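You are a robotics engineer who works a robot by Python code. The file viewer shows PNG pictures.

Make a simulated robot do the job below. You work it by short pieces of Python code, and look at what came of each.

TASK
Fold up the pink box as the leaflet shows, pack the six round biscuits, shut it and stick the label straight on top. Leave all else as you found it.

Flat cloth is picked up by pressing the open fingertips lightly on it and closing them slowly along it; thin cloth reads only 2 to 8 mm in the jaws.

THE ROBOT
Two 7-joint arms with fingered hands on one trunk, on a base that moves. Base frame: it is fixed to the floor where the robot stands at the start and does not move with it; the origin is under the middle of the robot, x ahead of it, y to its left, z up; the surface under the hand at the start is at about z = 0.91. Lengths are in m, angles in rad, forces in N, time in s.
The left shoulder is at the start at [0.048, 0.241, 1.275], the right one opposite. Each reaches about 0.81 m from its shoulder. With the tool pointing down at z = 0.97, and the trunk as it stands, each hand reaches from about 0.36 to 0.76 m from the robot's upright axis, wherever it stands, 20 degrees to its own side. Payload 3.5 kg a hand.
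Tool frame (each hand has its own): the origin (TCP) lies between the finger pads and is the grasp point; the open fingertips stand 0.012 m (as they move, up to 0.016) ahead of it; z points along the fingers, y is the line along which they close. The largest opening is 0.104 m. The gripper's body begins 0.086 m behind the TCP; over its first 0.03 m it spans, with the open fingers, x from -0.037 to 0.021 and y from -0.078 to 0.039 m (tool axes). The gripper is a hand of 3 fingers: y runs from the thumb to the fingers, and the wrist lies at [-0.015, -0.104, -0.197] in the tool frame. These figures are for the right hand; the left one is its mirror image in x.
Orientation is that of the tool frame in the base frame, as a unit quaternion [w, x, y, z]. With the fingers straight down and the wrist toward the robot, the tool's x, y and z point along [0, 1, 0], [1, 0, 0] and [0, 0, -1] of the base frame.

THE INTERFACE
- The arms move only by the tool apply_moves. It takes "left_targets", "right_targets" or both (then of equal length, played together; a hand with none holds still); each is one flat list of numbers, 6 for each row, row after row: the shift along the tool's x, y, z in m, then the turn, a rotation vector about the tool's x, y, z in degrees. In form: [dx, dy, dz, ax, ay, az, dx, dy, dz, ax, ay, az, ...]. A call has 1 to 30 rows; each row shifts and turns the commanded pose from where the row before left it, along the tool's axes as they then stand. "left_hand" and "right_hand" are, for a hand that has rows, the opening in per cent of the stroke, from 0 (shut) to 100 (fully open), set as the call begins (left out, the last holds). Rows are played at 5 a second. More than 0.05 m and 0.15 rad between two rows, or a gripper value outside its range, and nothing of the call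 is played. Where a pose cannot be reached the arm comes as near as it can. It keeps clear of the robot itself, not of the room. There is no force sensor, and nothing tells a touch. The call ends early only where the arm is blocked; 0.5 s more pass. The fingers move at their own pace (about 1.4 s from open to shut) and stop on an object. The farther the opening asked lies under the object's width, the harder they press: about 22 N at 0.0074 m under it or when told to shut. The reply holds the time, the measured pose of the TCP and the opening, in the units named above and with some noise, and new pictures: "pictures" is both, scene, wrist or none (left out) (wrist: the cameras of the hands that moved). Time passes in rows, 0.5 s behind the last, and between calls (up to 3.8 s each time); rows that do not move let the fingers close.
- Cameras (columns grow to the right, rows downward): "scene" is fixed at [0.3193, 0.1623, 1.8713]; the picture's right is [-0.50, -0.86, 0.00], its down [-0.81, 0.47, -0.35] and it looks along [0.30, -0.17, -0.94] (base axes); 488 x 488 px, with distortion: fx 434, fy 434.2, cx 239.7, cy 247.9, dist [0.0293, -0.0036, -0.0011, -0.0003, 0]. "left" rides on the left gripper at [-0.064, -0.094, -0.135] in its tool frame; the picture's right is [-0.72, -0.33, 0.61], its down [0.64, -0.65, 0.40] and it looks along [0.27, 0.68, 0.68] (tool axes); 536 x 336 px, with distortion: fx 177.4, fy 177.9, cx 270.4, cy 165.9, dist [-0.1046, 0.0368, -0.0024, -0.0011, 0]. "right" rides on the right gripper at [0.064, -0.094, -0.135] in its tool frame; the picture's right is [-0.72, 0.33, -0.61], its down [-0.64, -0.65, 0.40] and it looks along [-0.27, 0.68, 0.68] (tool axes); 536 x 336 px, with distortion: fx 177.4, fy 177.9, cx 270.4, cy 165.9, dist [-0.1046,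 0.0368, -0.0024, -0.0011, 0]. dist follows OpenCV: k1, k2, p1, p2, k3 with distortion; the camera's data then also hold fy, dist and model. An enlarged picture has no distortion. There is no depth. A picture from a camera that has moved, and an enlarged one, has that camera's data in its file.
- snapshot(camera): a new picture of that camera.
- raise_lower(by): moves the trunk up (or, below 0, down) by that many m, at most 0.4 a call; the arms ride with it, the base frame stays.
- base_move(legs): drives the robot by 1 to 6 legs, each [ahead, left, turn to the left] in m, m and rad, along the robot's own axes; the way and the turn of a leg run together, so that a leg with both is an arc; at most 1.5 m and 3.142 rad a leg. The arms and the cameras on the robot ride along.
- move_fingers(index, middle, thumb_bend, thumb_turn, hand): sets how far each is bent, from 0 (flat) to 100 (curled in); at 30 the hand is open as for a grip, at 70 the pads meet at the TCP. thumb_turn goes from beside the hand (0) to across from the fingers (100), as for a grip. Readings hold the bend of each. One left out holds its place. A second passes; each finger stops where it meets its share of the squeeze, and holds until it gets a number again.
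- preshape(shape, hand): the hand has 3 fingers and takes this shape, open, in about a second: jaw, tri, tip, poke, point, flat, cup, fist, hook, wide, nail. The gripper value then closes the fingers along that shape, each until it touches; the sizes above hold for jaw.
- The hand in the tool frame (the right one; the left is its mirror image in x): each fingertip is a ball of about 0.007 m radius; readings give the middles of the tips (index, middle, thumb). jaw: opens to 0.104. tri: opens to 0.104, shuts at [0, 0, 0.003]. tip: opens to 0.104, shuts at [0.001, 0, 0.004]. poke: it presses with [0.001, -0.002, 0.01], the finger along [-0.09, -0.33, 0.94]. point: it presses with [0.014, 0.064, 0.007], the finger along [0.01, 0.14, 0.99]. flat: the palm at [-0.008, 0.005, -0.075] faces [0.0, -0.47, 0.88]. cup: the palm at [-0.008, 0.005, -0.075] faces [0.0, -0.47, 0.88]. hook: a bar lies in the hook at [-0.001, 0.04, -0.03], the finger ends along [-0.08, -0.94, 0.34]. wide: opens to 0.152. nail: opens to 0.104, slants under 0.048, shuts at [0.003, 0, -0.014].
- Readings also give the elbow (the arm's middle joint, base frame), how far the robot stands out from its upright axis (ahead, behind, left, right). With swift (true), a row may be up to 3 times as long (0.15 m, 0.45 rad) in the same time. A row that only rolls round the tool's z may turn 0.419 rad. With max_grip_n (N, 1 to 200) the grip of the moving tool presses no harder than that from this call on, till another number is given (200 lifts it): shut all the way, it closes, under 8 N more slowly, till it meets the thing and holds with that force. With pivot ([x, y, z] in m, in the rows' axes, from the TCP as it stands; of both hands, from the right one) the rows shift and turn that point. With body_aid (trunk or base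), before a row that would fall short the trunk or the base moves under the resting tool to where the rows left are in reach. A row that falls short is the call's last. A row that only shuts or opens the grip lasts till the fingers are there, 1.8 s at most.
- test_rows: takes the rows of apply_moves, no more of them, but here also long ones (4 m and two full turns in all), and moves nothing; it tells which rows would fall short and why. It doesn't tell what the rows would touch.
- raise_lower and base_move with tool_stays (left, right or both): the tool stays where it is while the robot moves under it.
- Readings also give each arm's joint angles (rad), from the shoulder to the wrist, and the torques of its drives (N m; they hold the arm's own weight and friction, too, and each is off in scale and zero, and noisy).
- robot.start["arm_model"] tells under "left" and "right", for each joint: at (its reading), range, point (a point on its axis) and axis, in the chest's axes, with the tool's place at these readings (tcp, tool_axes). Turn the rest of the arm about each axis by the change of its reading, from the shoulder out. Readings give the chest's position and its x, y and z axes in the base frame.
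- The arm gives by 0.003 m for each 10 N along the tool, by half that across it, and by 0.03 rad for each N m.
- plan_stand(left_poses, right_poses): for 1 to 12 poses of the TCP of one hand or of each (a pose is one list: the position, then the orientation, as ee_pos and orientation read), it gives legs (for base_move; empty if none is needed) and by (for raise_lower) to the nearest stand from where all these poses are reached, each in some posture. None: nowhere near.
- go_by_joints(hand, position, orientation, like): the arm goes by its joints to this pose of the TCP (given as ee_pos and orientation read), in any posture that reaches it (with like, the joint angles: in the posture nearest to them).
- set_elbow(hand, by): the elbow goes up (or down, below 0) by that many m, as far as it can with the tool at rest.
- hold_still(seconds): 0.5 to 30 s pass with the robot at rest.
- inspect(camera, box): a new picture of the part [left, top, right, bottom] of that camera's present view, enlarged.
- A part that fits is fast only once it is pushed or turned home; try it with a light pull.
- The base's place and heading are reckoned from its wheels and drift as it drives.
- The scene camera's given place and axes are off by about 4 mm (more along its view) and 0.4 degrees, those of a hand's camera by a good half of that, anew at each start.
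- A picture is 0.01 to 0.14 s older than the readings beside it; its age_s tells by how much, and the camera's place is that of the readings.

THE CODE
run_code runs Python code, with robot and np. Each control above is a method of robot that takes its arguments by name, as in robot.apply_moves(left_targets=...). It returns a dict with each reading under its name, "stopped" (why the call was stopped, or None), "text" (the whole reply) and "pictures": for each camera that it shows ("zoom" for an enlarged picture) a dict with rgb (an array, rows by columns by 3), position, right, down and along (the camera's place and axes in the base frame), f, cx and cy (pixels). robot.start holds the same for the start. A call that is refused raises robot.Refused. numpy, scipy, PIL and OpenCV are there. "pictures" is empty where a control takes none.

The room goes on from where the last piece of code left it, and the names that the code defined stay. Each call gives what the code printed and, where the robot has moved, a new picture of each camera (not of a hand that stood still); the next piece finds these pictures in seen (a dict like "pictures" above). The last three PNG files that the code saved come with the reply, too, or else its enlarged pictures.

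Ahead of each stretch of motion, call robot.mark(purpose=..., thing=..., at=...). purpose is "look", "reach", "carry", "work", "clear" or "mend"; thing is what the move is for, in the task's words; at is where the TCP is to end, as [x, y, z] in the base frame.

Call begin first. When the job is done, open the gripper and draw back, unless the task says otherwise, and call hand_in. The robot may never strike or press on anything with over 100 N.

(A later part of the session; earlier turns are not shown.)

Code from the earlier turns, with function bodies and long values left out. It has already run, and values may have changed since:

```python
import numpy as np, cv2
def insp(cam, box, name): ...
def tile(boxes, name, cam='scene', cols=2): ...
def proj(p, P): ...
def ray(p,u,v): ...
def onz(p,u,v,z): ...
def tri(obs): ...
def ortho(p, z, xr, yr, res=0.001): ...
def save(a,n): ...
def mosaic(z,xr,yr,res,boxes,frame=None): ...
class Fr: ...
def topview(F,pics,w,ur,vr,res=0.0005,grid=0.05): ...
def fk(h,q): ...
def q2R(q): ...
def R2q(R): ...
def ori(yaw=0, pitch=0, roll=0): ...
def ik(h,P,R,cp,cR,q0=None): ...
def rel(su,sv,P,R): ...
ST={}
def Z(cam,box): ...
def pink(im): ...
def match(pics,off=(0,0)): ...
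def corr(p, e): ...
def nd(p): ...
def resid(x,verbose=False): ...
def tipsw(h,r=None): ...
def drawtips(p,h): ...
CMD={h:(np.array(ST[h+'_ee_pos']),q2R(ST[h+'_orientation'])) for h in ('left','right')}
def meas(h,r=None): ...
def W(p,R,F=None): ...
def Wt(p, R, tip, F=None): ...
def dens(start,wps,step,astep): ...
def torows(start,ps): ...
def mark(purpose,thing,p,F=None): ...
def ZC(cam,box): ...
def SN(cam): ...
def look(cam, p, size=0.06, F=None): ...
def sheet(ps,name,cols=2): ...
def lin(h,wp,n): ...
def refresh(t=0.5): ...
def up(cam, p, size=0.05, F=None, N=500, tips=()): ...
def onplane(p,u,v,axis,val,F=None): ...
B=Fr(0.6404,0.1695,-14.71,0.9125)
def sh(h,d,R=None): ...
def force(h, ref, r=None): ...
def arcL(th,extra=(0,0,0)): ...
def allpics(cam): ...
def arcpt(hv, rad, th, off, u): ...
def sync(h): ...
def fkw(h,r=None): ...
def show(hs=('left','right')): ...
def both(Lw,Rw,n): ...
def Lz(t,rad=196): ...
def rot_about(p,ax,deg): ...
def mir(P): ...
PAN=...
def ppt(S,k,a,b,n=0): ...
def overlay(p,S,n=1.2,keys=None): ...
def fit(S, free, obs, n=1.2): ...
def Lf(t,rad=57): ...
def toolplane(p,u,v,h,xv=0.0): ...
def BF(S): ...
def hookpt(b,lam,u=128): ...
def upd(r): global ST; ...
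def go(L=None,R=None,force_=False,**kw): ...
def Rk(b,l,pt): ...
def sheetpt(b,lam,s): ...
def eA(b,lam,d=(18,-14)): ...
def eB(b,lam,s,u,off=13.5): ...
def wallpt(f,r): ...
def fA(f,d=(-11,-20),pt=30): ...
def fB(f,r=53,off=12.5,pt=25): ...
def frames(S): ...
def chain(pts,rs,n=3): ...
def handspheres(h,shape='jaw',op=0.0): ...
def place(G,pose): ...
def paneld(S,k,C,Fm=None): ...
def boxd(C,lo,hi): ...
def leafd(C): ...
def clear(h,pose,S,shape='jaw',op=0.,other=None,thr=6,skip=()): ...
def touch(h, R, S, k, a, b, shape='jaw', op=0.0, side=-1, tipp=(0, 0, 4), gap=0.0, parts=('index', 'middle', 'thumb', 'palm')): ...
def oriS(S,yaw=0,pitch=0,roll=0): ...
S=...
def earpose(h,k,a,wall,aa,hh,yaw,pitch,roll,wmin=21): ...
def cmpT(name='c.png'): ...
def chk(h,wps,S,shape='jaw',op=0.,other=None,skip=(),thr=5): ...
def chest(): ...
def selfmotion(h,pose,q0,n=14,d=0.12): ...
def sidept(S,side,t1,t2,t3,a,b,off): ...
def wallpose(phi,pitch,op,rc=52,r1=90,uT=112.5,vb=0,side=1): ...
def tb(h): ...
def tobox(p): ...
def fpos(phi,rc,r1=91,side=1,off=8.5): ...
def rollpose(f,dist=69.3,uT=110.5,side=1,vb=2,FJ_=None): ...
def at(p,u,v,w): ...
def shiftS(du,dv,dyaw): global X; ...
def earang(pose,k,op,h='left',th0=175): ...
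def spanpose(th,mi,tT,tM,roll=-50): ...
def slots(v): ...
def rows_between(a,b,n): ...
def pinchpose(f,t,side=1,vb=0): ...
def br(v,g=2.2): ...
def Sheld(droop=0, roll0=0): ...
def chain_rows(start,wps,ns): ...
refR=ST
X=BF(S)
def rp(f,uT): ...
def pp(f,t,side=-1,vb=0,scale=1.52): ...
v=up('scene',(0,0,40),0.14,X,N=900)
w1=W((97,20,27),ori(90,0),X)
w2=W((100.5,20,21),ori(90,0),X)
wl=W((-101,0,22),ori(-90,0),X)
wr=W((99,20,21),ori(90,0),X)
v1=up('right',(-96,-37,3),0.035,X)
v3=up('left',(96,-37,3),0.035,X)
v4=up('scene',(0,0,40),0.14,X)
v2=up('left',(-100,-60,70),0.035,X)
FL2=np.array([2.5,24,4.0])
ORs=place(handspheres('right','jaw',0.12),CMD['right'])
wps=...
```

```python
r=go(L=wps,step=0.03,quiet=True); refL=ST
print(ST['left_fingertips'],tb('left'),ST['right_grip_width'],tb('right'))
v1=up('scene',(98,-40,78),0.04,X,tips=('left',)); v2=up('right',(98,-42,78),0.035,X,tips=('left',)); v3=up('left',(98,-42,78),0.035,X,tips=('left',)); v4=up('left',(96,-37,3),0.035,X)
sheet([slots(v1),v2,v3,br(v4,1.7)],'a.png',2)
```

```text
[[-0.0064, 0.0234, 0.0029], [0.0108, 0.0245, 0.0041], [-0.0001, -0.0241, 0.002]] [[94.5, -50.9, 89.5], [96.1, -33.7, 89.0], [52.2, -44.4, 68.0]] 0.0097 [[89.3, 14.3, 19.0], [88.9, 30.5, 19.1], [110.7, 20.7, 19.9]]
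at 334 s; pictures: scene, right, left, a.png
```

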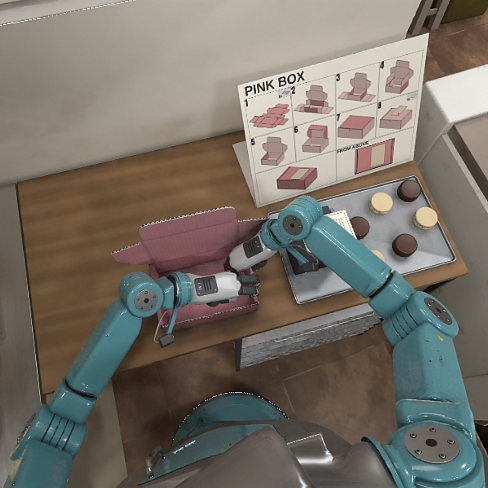

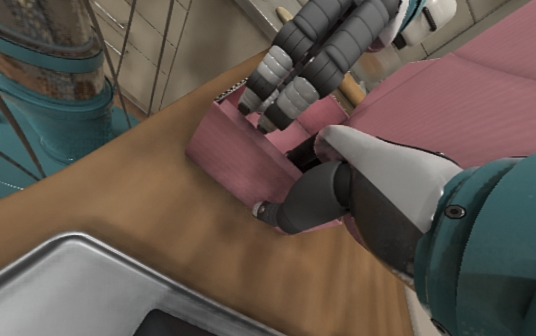

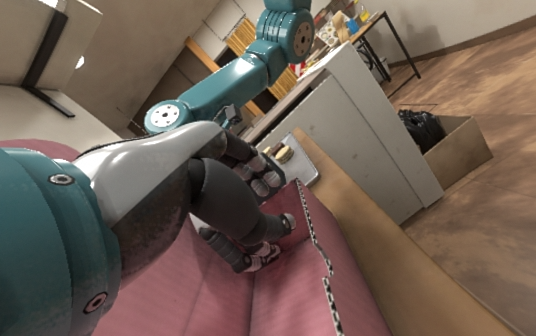

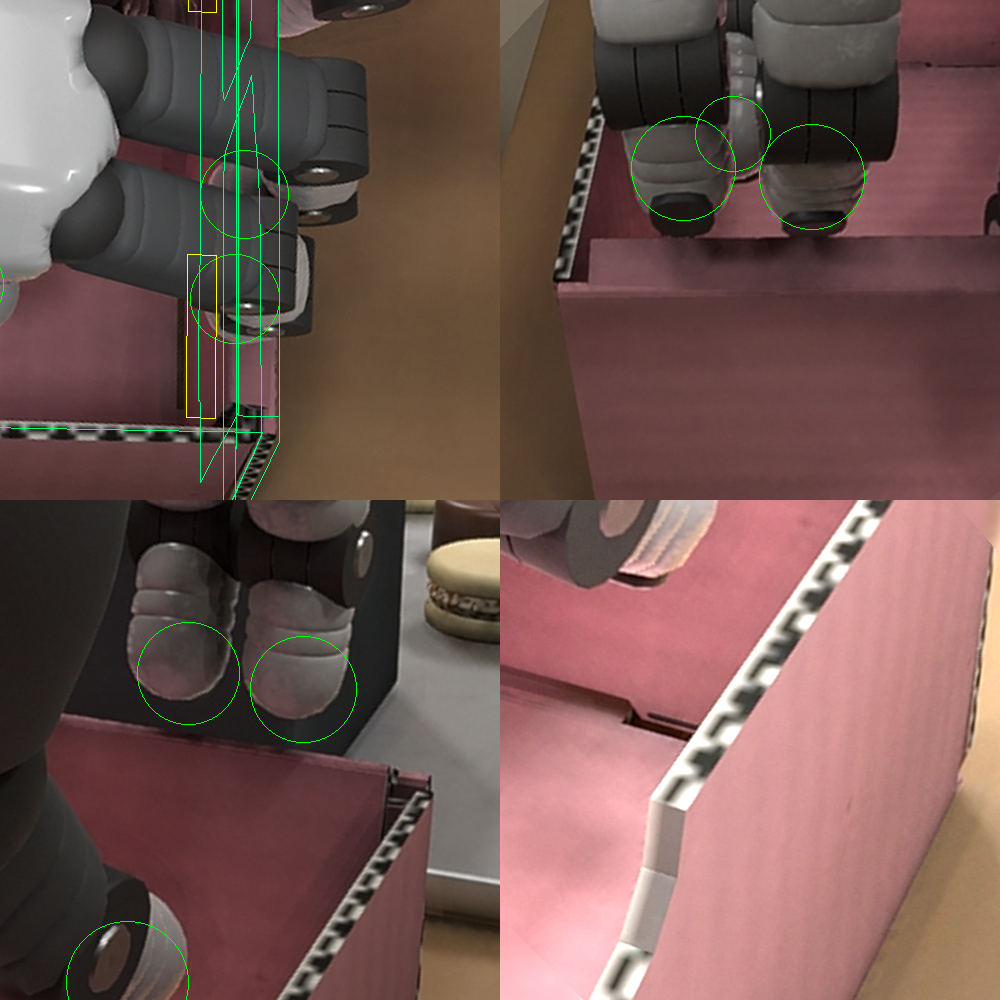

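```python
wp=Wt((101,-42,72),ori(-90,28),FL2,X)
r=go(L=[Wt((101,-42,85),ori(-90,28),FL2,X),wp],step=0.004,quiet=True)
print(tb('left'),force('left',refL),ST['right_grip_width'],tb('right'))
v1=up('scene',(98,-40,78),0.04,X,tips=('left',)); v2=up('right',(98,-42,78),0.035,X,tips=('left',)); v3=up('left',(98,-42,78),0.035,X,tips=('left',)); v4=up('left',(96,-25,3),0.025,X)
sheet([v1,v2,v3,br(v4,1.7)],'a.png',2)
```

```text
[[103.1, -52.0, 78.5], [102.6, -34.7, 79.2], [59.4, -45.7, 57.9]] [1.  1.5 9.3] 0.0096 [[89.1, 13.3, 19.9], [89.3, 30.0, 18.3], [110.8, 19.0, 20.1]]
at 336 s; pictures: scene, left, a.png
```

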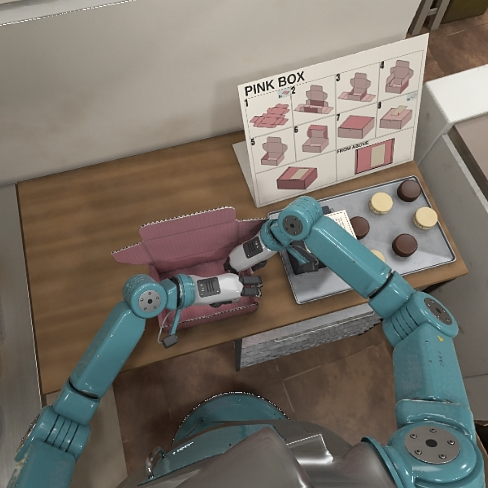

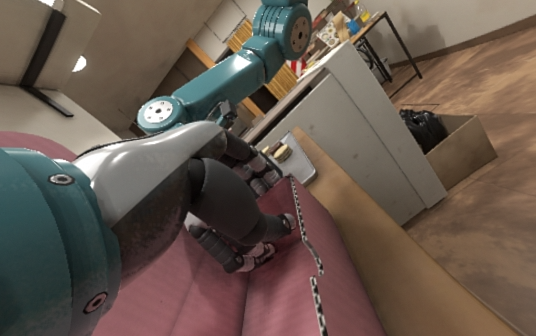

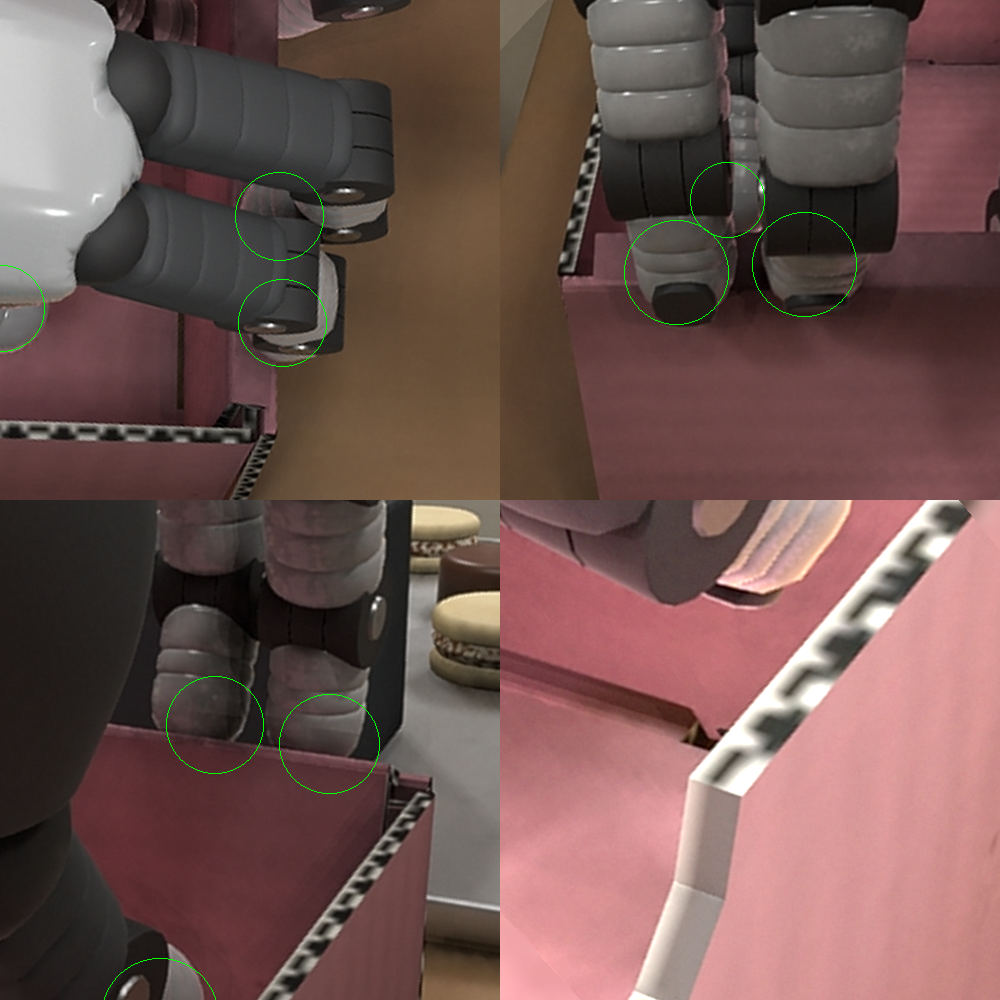

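```python
wp=Wt((94.5,-42,69),ori(-90,28),FL2,X)
r=go(L=[Wt((100,-42,82),ori(-90,28),FL2,X),Wt((96,-42,83),ori(-90,28),FL2,X),Wt((95.5,-42,77),ori(-90,28),FL2,X),wp],step=0.005,quiet=True)
print(tb('left'),force('left',refL),ST['right_grip_width'],tb('right'))
v1=up('scene',(98,-40,78),0.04,X,tips=('left',)); v2=up('right',(98,-42,78),0.035,X,tips=('left',)); v3=up('left',(98,-42,78),0.035,X,tips=('left',)); v4=up('left',(96,-25,3),0.025,X)
sheet([v1,v2,v3,br(v4,1.7)],'a.png',2)
```

```text
[[95.7, -51.0, 81.0], [97.6, -33.8, 82.4], [51.9, -44.9, 58.8]] [ 3.3  1.4 17.5] 0.009 [[88.2, 13.2, 17.9], [88.8, 30.8, 18.0], [112.8, 19.6, 20.6]]
at 338 s; pictures: scene, left, a.png
```

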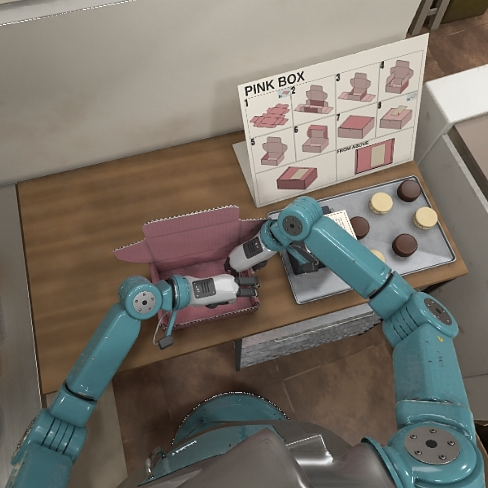

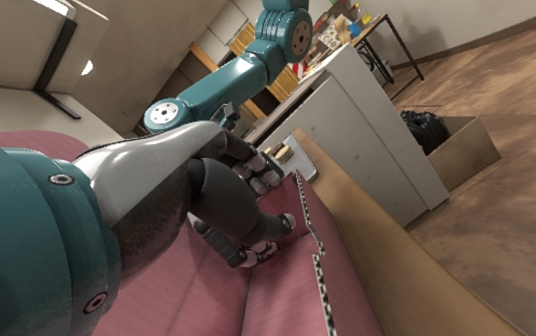

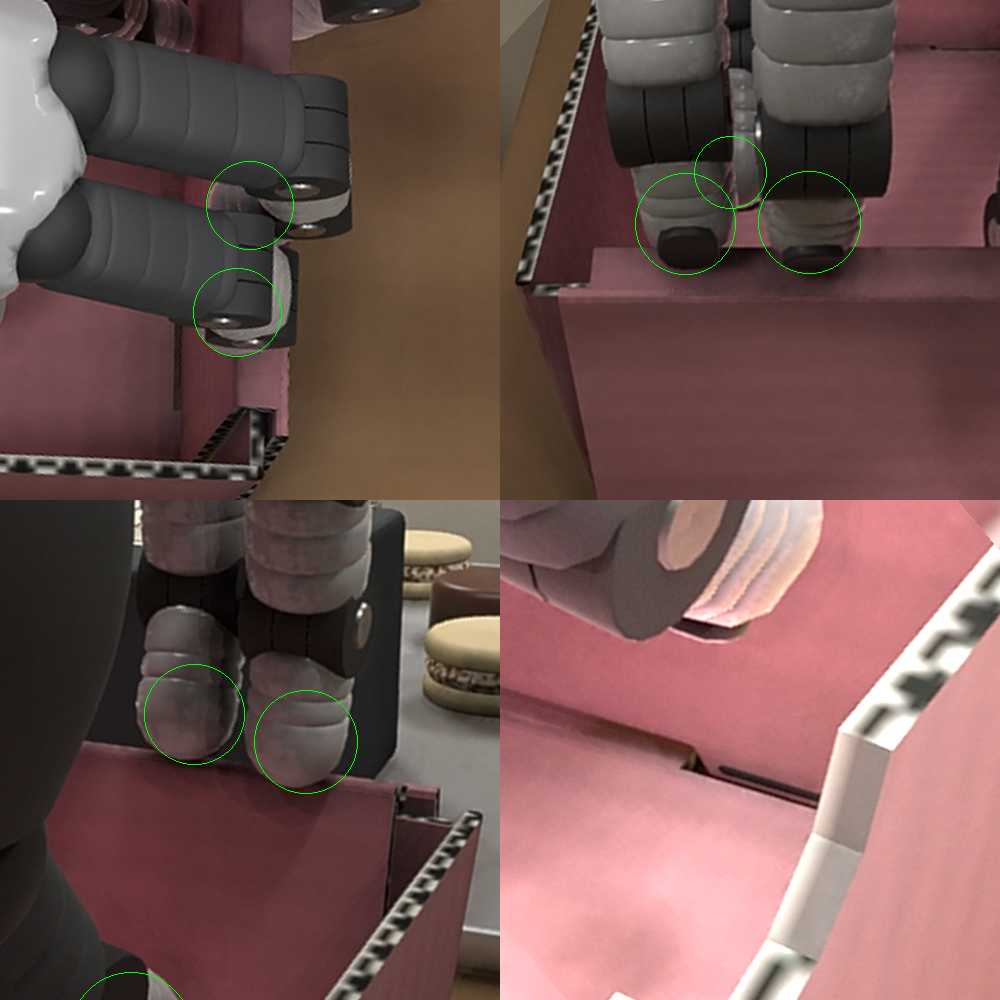

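```python
mark('clear','pink box: let go of the right wall',(100,20,21),X)
r=go(R=[CMD['right']]*5,rh=32,quiet=True)
print(tb('left'),force('left',refL),ST['right_grip_width'],tb('right'))
v1=up('scene',(0,0,40),0.14,X); v2=up('right',(98,-42,78),0.05,X); v4=up('left',(96,-25,3),0.025,X); v3=up('right',(-96,-37,3),0.035,X)
sheet([slots(v1),v2,br(v3,1.7),br(v4,1.7)],'a.png',2)
```

```text
[[94.0, -49.3, 81.1], [95.1, -33.4, 82.4], [51.5, -43.6, 59.7]] [ 5.   3.5 18.9] 0.033 [[77.0, 13.4, 18.6], [77.1, 30.5, 18.2], [125.0, 20.4, 19.3]]
at 341 s; pictures: scene, right, a.png
```

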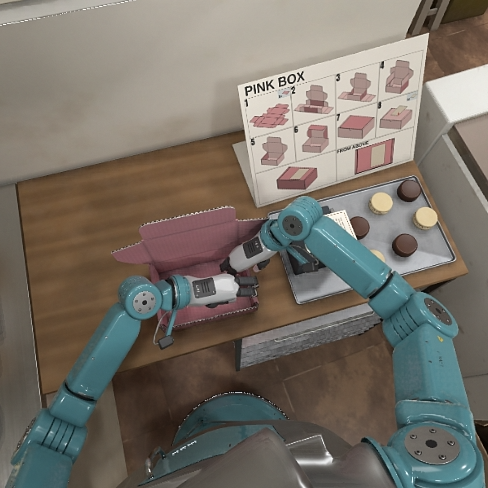

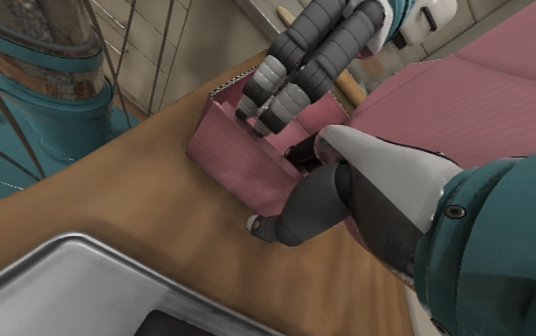

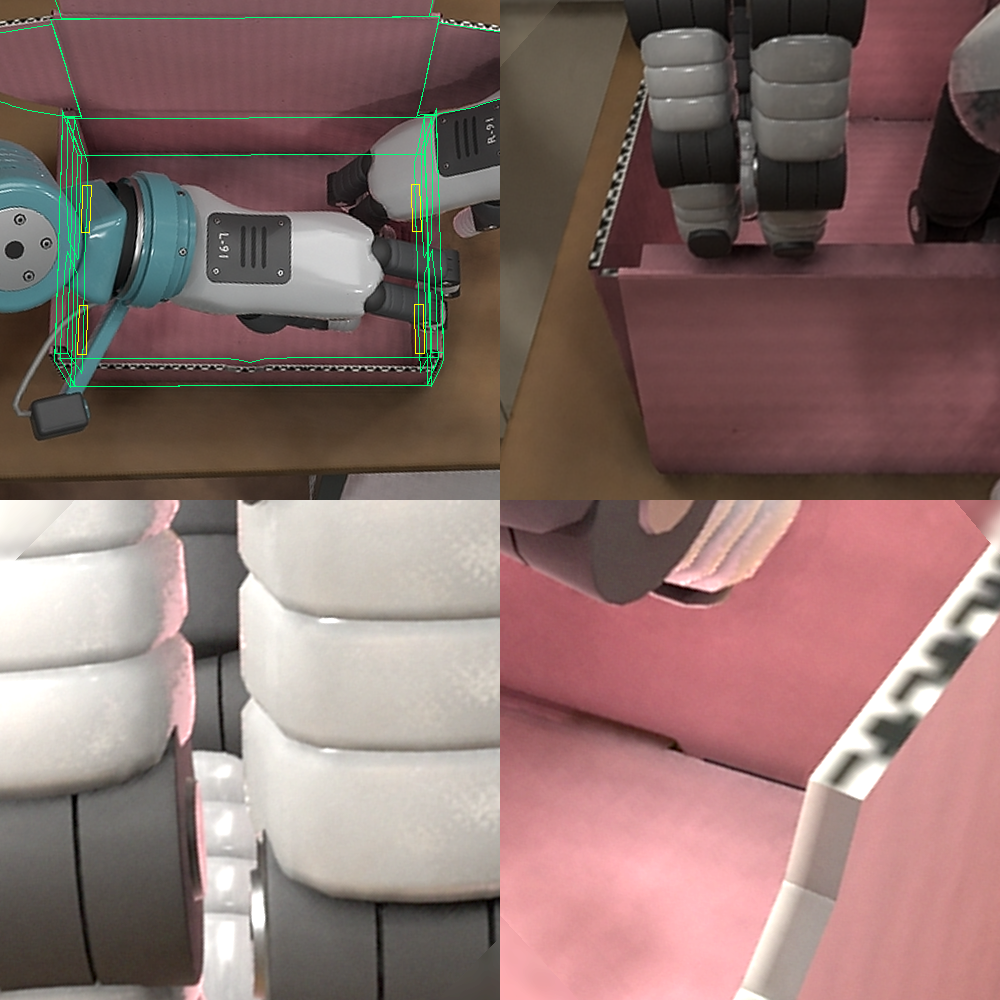

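```python
mark('clear','pink box: let go',(0,-42,130),X)
wl=Wt((96,-42,100),ori(-90,28),FL2,X)
r=go(L=[wl+(0.01,)],quiet=True)
v4=up('left',(96,-25,3),0.025,X); v2=up('right',(98,-42,78),0.05,X); v3=up('right',(-96,-37,3),0.035,X); v1=up('scene',(0,0,40),0.14,X)
sheet([v1,v2,br(v3,1.7),br(v4,1.7)],'a.png',2)
# biscuits
zs=[up('scene',(c[0],c[1],20),0.045,None,N=400) for c in [(465,0),(545,45),(625,58),(635,-22),(560,-72),(470,-88)]]
sheet(zs,'b.png',3)
zl=up('left',(500,-70,15),0.09,None,N=700); save(zl['rgb'],'c.png')
```

```text
at 342 s; pictures: scene, left, a.png, b.png, c.png
```

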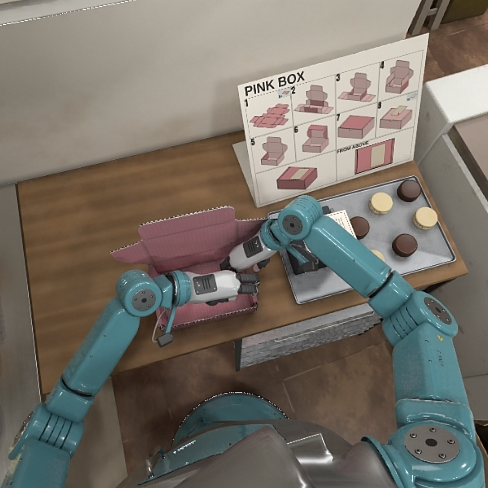

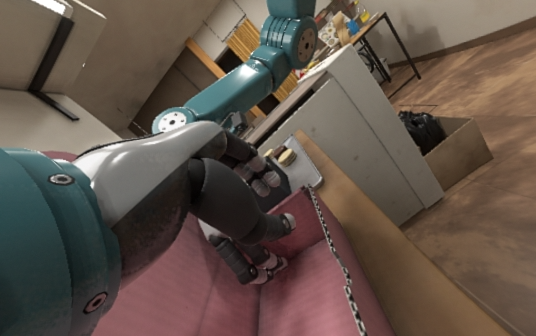

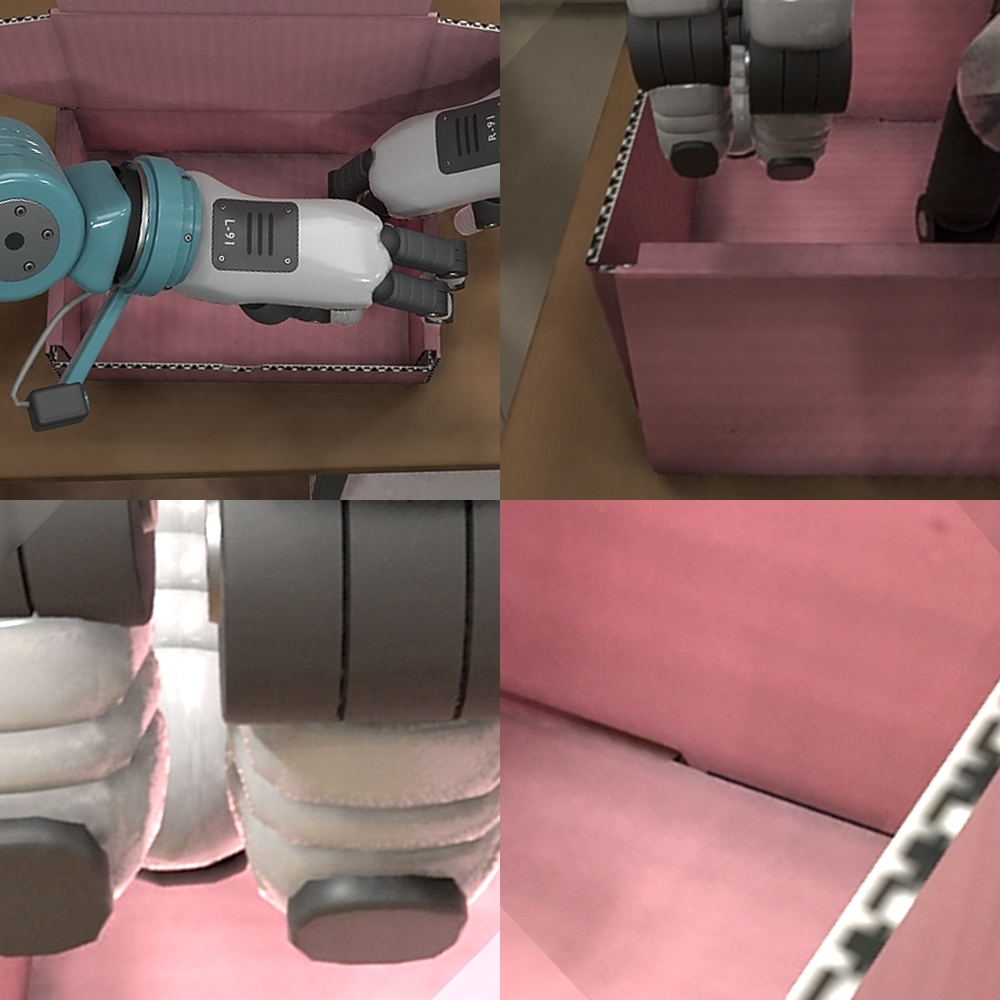

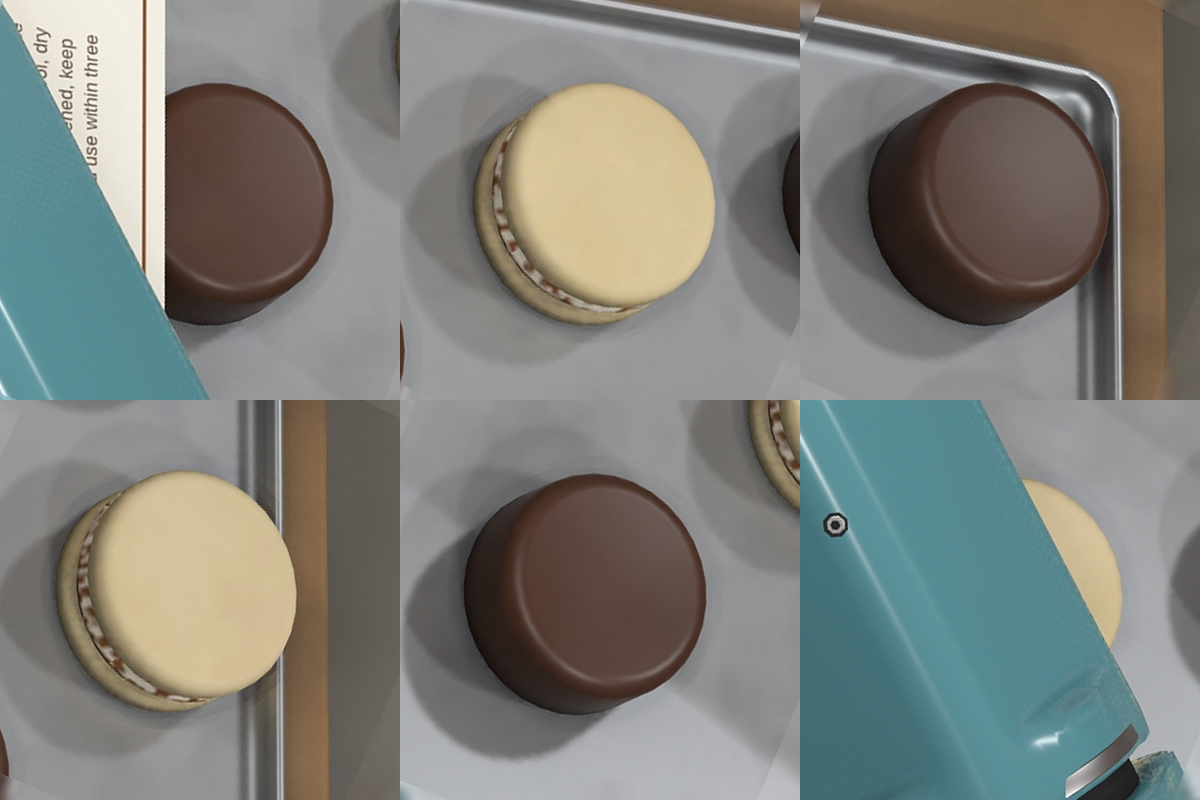

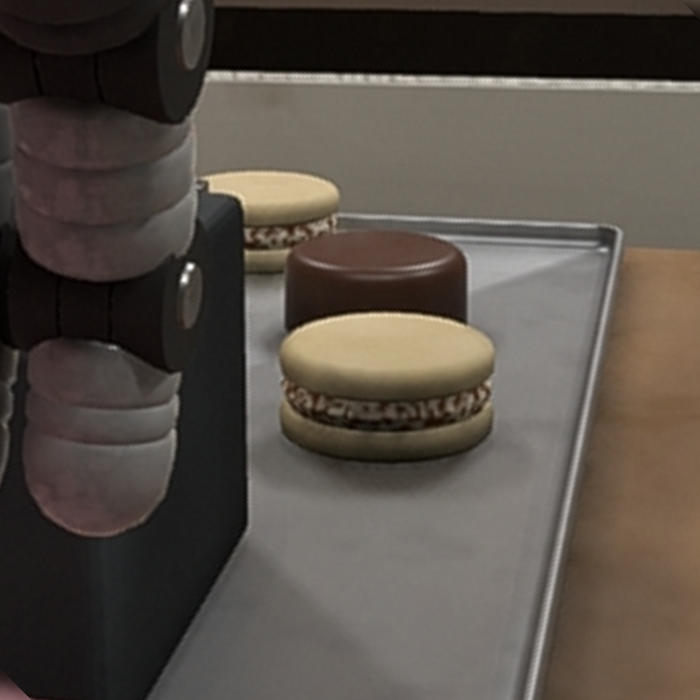

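```python
print(PAN)
s=SN('scene'); 
save(cv2.resize(s['rgb'],None,fx=2,fy=2,interpolation=cv2.INTER_CUBIC),'a.png')
save(Z('scene',[342,128,406,192])['rgb'],'b.png')
sheet([br(SN('left'),1.5),br(SN('right'),1.5)],'c.png',cols=2)
```

```text
{'base': (None, None, None, [(-103, -69.5), (103, -69.5), (103, 69.5), (-103, 69.5)]), 'f': ('base', (0, -69.5), (-1, 0, 0), [(-100.5, -69.5), (100.5, -69.5), (100.5, -142), (11, -142), (0, -131), (-11, -142), (-100.5, -142)]), 'b': ('base', (0, 69.5), (1, 0, 0), [(-100.5, 69.5), (100.5, 69.5), (100.5, 142), (-100.5, 142)]), 'lid': ('b', (0, 142), (1, 0, 0), [(-92.5, 142), (92.5, 142), (92.5, 277), (-92.5, 277)]), 'tuck': ('lid', (0, 277), (1, 0, 0), [(-87.5, 277), (87.5, 277), (87.5, 322), (81, 337), (66, 343), (-66, 343), (-81, 337), (-87.5, 322)]), 'fr': ('f', (100.5, 0), (0, -1, 0), [(100.5, -72.5), (161, -72.5), (165, -76.5), (165, -124), (140, -137.5), (100.5, -140)]), 'fl': ('f', (-100.5, 0), (0, 1, 0), [(-100.5, -72.5), (-161, -72.5), (-165, -76.5), (-165, -124), (-140, -137.5), (-100.5, -140)]), 'br': ('b', (100.5, 0), (0, -1, 0), [(100.5, 72.5), (161, 72.5), (165, 76.5), (165, 124), (140, 137.5), (100.5, 140)]), 'bl': ('b', (-100.5, 0), (0, 1, 0), [(-100.5, 72.5), (-161, 72.5), (-165, 76.5), (-165, 124), (-140, 137.5), (-100.5, 140)]), 'lr': ('lid', (92.5, 0), (0, -1, 0), [(92.5, 145), (105, 147), (120, 155), (138, 172), (156, 202), (156, 247), (92.5, 270)]), 'll': ('lid', (-92.5, 0), (0, 1, 0), [(-92.5, 145), (-105, 147), (-120, 155), (-138, 172), (-156, 202), (-156, 247), (-92.5, 270)]), 'r1': ('base', (103, 0), (0, -1, 0), [(103, -70.5), (177, -70.5), (177, 70.5), (103, 70.5)]), 'r2': ('r1', (177, 0), (0, -1, 0), [(177, -66.5), (183.5, -66.5), (183.5, 66.5), (177, 66.5)]), 'r3': ('r2', (183.5, 0), (0, -1, 0), [(183.5, -66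), (254, -63), (254, -49), (257, -48), (257, -25), (254, -24), (254, 24), (257, 25), (257, 48), (254, 49), (254, 63), (183.5, 66)]), 'l1': ('base', (-103, 0), (0, 1, 0), [(-103, -70.5), (-177, -70.5), (-177, 70.5), (-103, 70.5)]), 'l2': ('l1', (-177, 0), (0, 1, 0), [(-177, -66.5), (-183.5, -66.5), (-183.5, 66.5), (-177, 66.5)]), 'l3': ('l2', (-183.5, 0), (0, 1, 0), [(-183.5, -66), (-254, -63), (-254, -49), (-257, -48), (-257, -25), (-254, -24), (-254, 24), (-257, 25), (-257, 48), (-254, 49), (-254, 63), (-183.5, 66)])}
at 342 s; pictures: a.png, b.png, c.png
```

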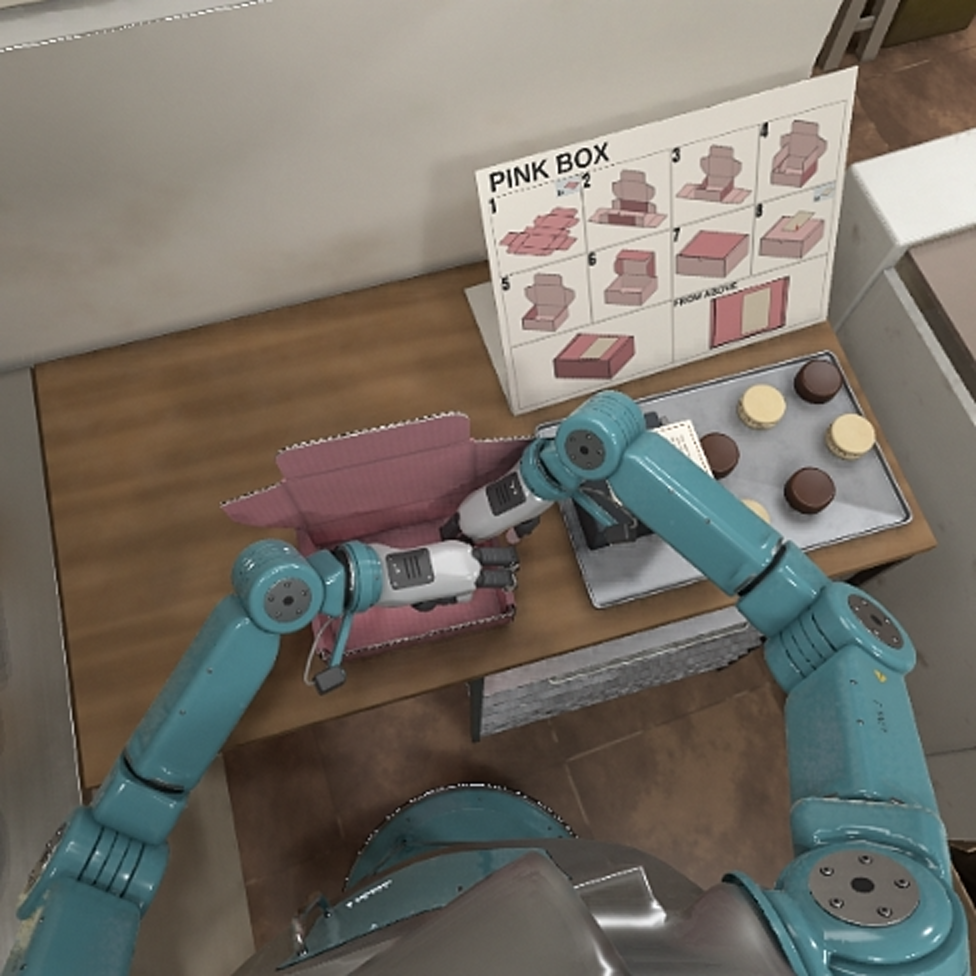

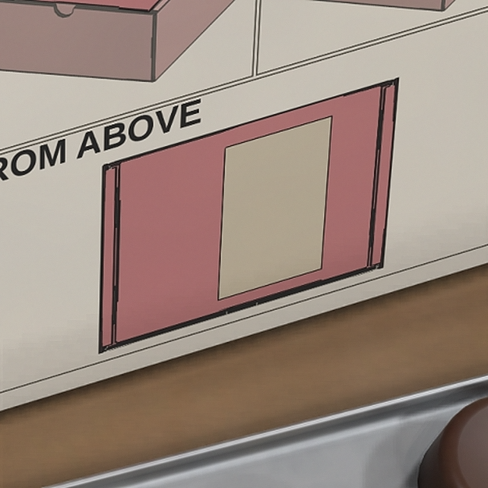

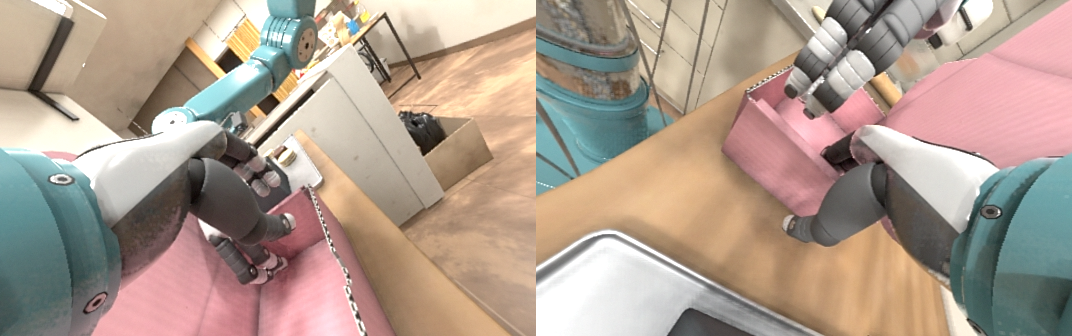

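```python
sheet([Z('scene',[290,118,340,168]),Z('scene',[334,105,384,155]),Z('scene',[372,88,422,138]),Z('scene',[272,155,322,205])],'a.png',cols=2)
sheet([Z('scene',[340,175,440,275])],'b.png',cols=1)
refresh(); show(); print(tb('left'),tb('right')); print(ST['chest'] if 'chest' in ST else [k for k in ST])
```

```text
left cmd [158.2 -96.   92.3] tcp [158.4 -96.6  93.5] fk [157.3 -97.1  93.2] rot [ 0.2 -0.2 -0.1] w 0.0348 [58.0, 57.0, 56.0, 100.0] 
   tips [[181.1, -102.8, 100.7], [182.6, -86.9, 101.8], [138.1, -96.1, 80.4]] 
   q [0.585, 0.162, -0.82, 1.616, 1.3, -1.014, -0.853] elb [-229. -266.  164.]
right cmd [187.1 -31.6  21. ] tcp [187.8 -31.4  22.3] fk [188.2 -30.9  22.4] rot [ 0.1  0.  -0.1] w 0.033 [57.0, 57.0, 57.0, 100.0] 
   tips [[163.7, -37.1, 18.5], [164.3, -20.0, 18.0], [211.9, -31.4, 19.1]] 
   q [0.691, 0.559, -0.75, 1.504, 1.351, -1.323, -1.038] elb [ 426. -262.  212.]
[[95.9, -50.7, 100.7], [97.0, -34.8, 101.8], [52.8, -45.2, 80.4]] [[76.8, 14.5, 18.5], [77.0, 31.6, 18.0], [124.9, 21.5, 19.1]]
['stopped', 'text', 'clock', 'left_ee_pos', 'left_orientation', 'left_grip_width', 'left_shape', 'left_bend', 'left_fingertips', 'left_joint angles', 'left_joint torques', 'left_elbow', 'right_ee_pos', 'right_orientation', 'right_grip_width', 'right_shape', 'right_bend', 'right_fingertips', 'right_joint angles', 'right_joint torques', 'right_elbow', 'trunk travel left (down, up)', 'robot x, y, heading', 'stands out', 'chest position', 'chest axes', 'pictures']
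at 342 s; pictures: scene, a.png, b.png
```

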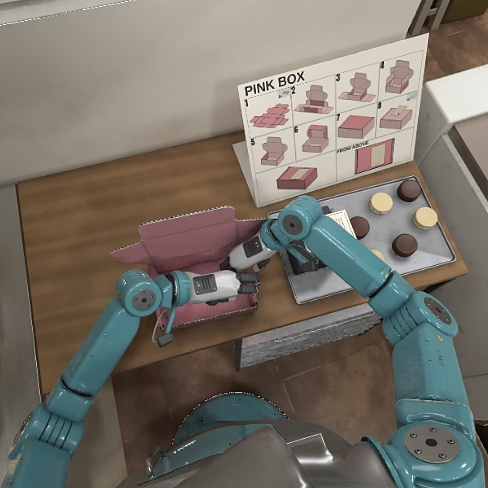

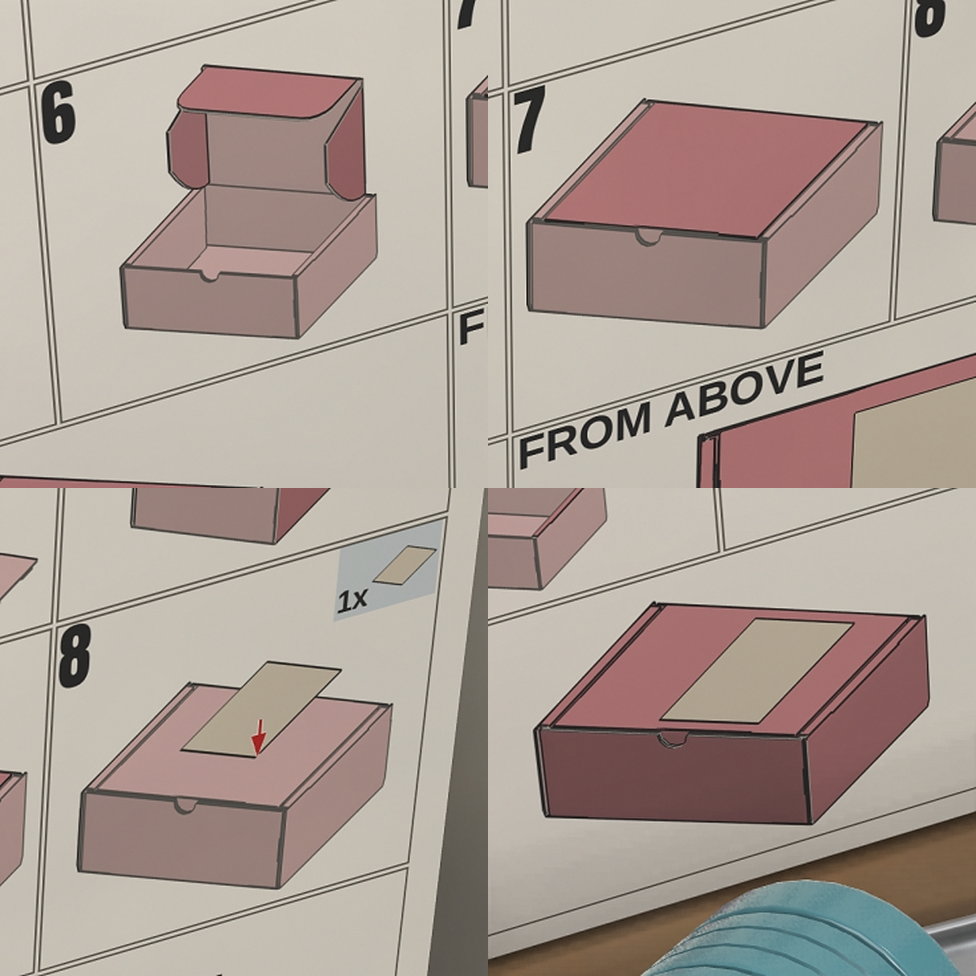

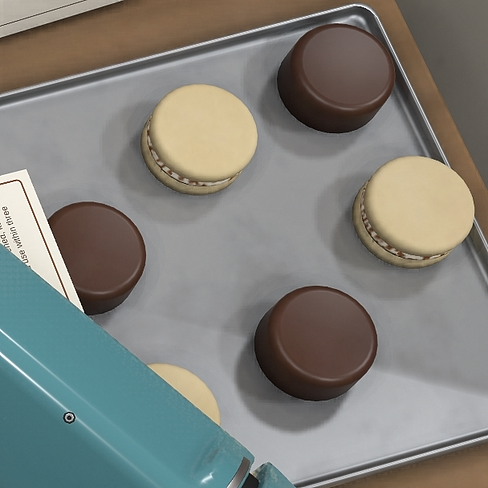

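```python
BIS=[(466,0),(546,45),(622,58),(630,-20),(557,-71),(470,-88)]
print(len(zs), zs[0]['rgb'].shape)
def drawcyl(v,c,r,w0,w1,col=(0,255,0),img=None,F=None):
    I=(v['rgb'] if img is None else img).copy(); t=np.linspace(0,2*np.pi,48)
    for w in (w0,w1):
        P=np.c_[c[0]+r*np.cos(t),c[1]+r*np.sin(t),np.full(48,w)]
        uv=proj(v,(F or B).w(P/1000))
        for a in uv: cv2.circle(I,(int(round(a[0])),int(round(a[1]))),0,col,-1)
    return I
zb=[up('scene',(c[0],c[1],14),0.04,N=400) for c in BIS]
zb[0]=zs[0]; zb[5]=zs[5]
sheet([drawcyl(v,c,25.5,2,25) for v,c in zip(zb,BIS)],'a.png',cols=3)
save(zl['rgb'],'b.png')
```

```text
6 (400, 400, 3)
at 342 s; pictures: a.png, b.png
```

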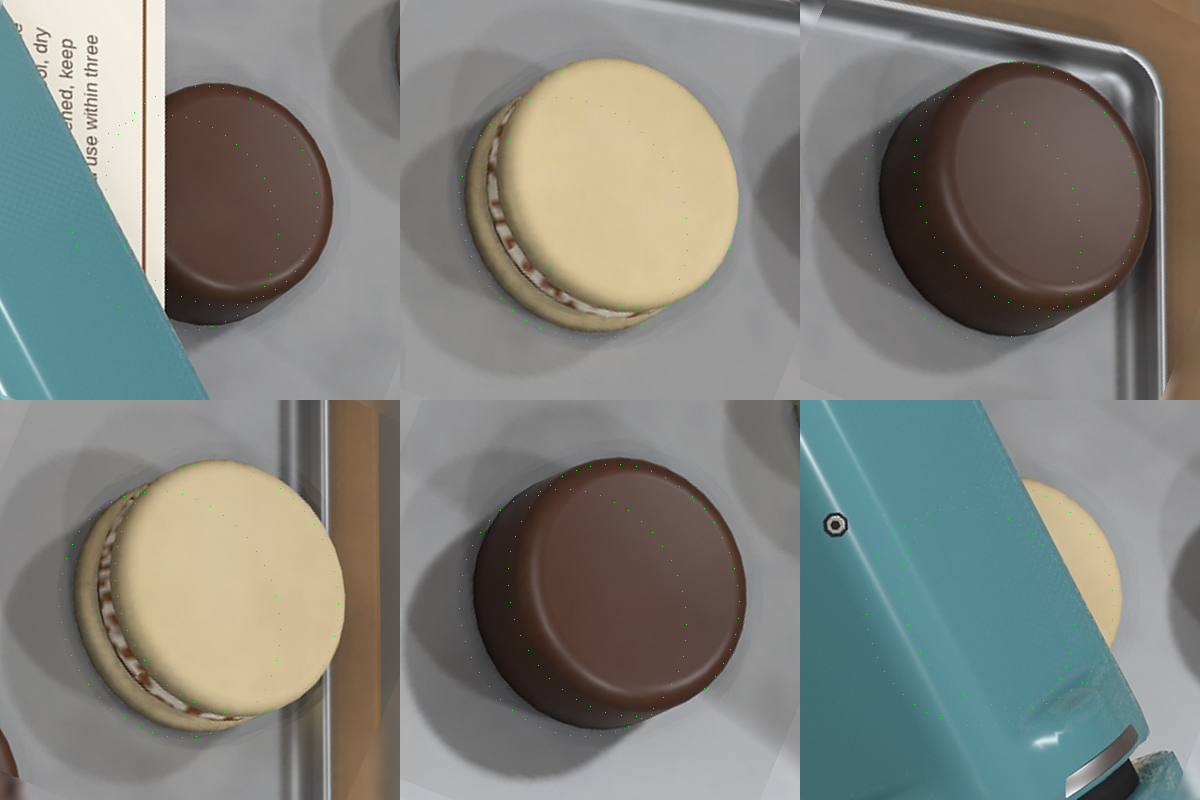

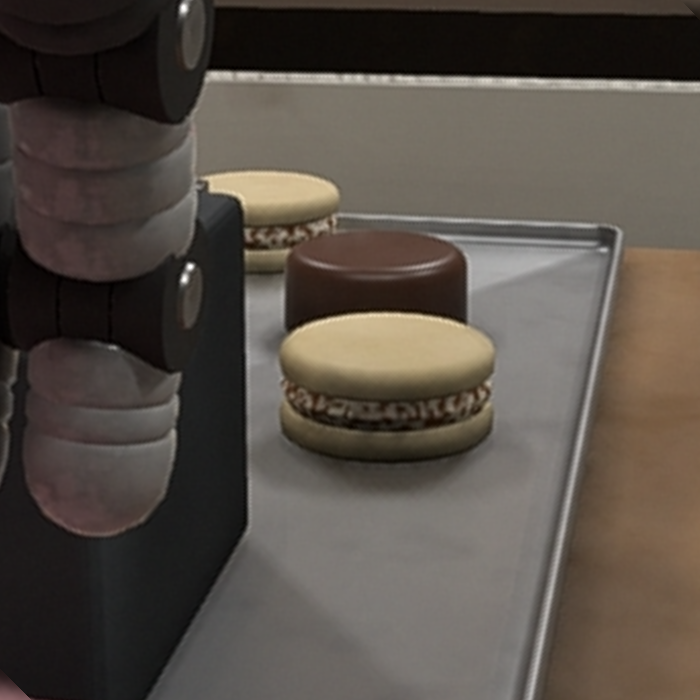

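```python
from scipy.optimize import least_squares
def bmask(v,kind):
    a=cv2.GaussianBlur(v['rgb'],(3,3),0).astype(float); r,g,b=a[...,0],a[...,1],a[...,2]
    if kind=='choc': m=((r-g)/(r+g+1)>0.07)&((g-b)/(g+b+1)<0.13)|(r+g+b<110)
    else: m=((g-b)/(g+b+1)>0.085)&((r-g)/(r+g+1)<0.09)
    m=cv2.morphologyEx(m.astype(np.uint8),cv2.MORPH_OPEN,np.ones((5,5)))
    m=cv2.morphologyEx(m,cv2.MORPH_CLOSE,np.ones((21,21)))
    n,lab=cv2.connectedComponents(m); H=m.shape[0]
    k=np.bincount(lab[H//2-30:H//2+30,H//2-30:H//2+30].ravel(),minlength=n); k[0]=0
    return (lab==k.argmax()).astype(np.uint8)
def cylpts(c,r,w0,w1,e=4):
    t=np.linspace(0,2*np.pi,72,endpoint=False); out=[]
    for a in np.linspace(0,np.pi/2,5):
        rr=r-e+e*np.cos(a)
        for w in (w0+e-e*np.sin(a),w1-e+e*np.sin(a)): out.append(np.c_[c[0]+rr*np.cos(t),c[1]+rr*np.sin(t),np.full(72,w)])
    return np.concatenate(out)
def fitb(v,kind,c0,angs=None,fix=None,w0=0,F=None):
    m=bmask(v,kind); P=np.argwhere(m)[:,::-1].astype(float)
    angs=np.radians(np.arange(0,360,10) if angs is None else np.array(angs)); D=np.c_[np.cos(angs),np.sin(angs)]
    sup=(P@D.T).max(0)+0.5
    def res(x):
        r,h=(x[2],x[3]) if fix is None else fix
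        return (proj(v,(F or B).w(cylpts(x[:2],r,w0,w0+h)/1000))@D.T).max(0)-sup
    o=least_squares(res,list(c0)+([25,27] if fix is None else []),loss='soft_l1')
    return np.round(o.x,1),round(float(np.abs(o.fun).mean()),1),m
KIND=['choc','cream','choc','cream','choc','cream']
ms=[]
for i in (1,2,3,4):
    x,e,m=fitb(zb[i],KIND[i],BIS[i]); print(i,KIND[i],x,e); ms.append(zb[i]['rgb']*m[...,None])
x,e,m=fitb(zb[0],'choc',BIS[0],angs=range(-90,100,10),fix=(24.7,28)); print(0,x,e); ms.append(zb[0]['rgb']*m[...,None])
sheet(ms,'a.png',cols=3)
```

```text
1 cream [547.2  46.8  26.1  24.4] 0.2
2 choc [626.9  59.5  26.3  24.4] 3.3
3 cream [634.4 -18.4  27.1  21.7] 3.7
4 choc [559.6 -69.1  25.7  26. ] 0.8
0 [470.1   1.6] 1.9
at 342 s; pictures: a.png
```

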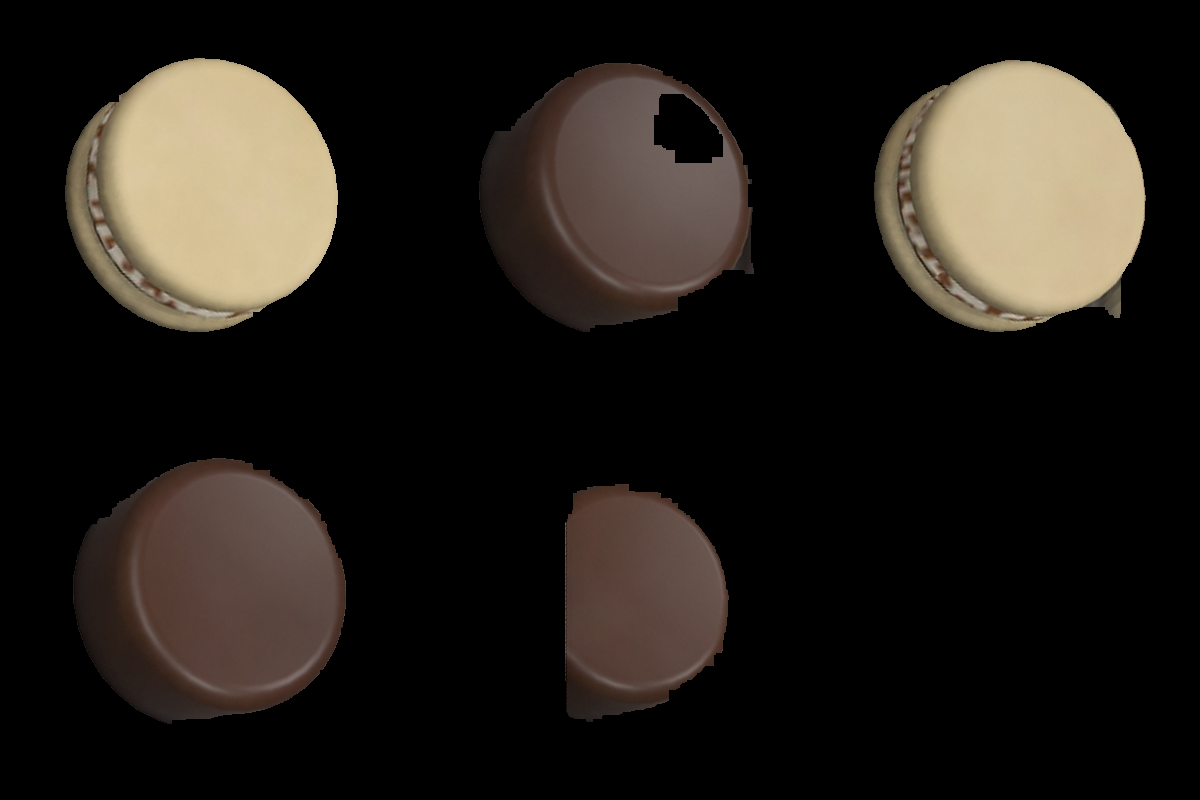

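```python
def drawhand(v,h,op,img=None,shape='jaw',pose=None):
    I=(v['rgb'] if img is None else img).copy()
    H=place(handspheres(h,shape,op),pose or meas(h))
    for g,C in H.items():
        for c in C:
            P=B.w(c[:3]/1000); uv=proj(v,P)[0]; d=(P-v['position'])@v['along']
            if abs(uv).max()<3000: cv2.circle(I,(int(uv[0]),int(uv[1])),int(c[3]/1000*v['f']/d),(0,255,0),1)
    return I
v1=up('left',(80,22,55),0.06,X,N=600); v2=up('right',(100,20,50),0.075,X,N=600); v3=up('scene',(90,0,80),0.09,X,N=600)
sheet([drawhand(v1,'right',0.32,br(v1,1.6)),drawhand(v2,'right',0.32,br(v2,1.6)),drawhand(v3,'right',0.32,br(v3,1.3))],'a.png',cols=3)
```

```text
at 342 s; pictures: a.png
```

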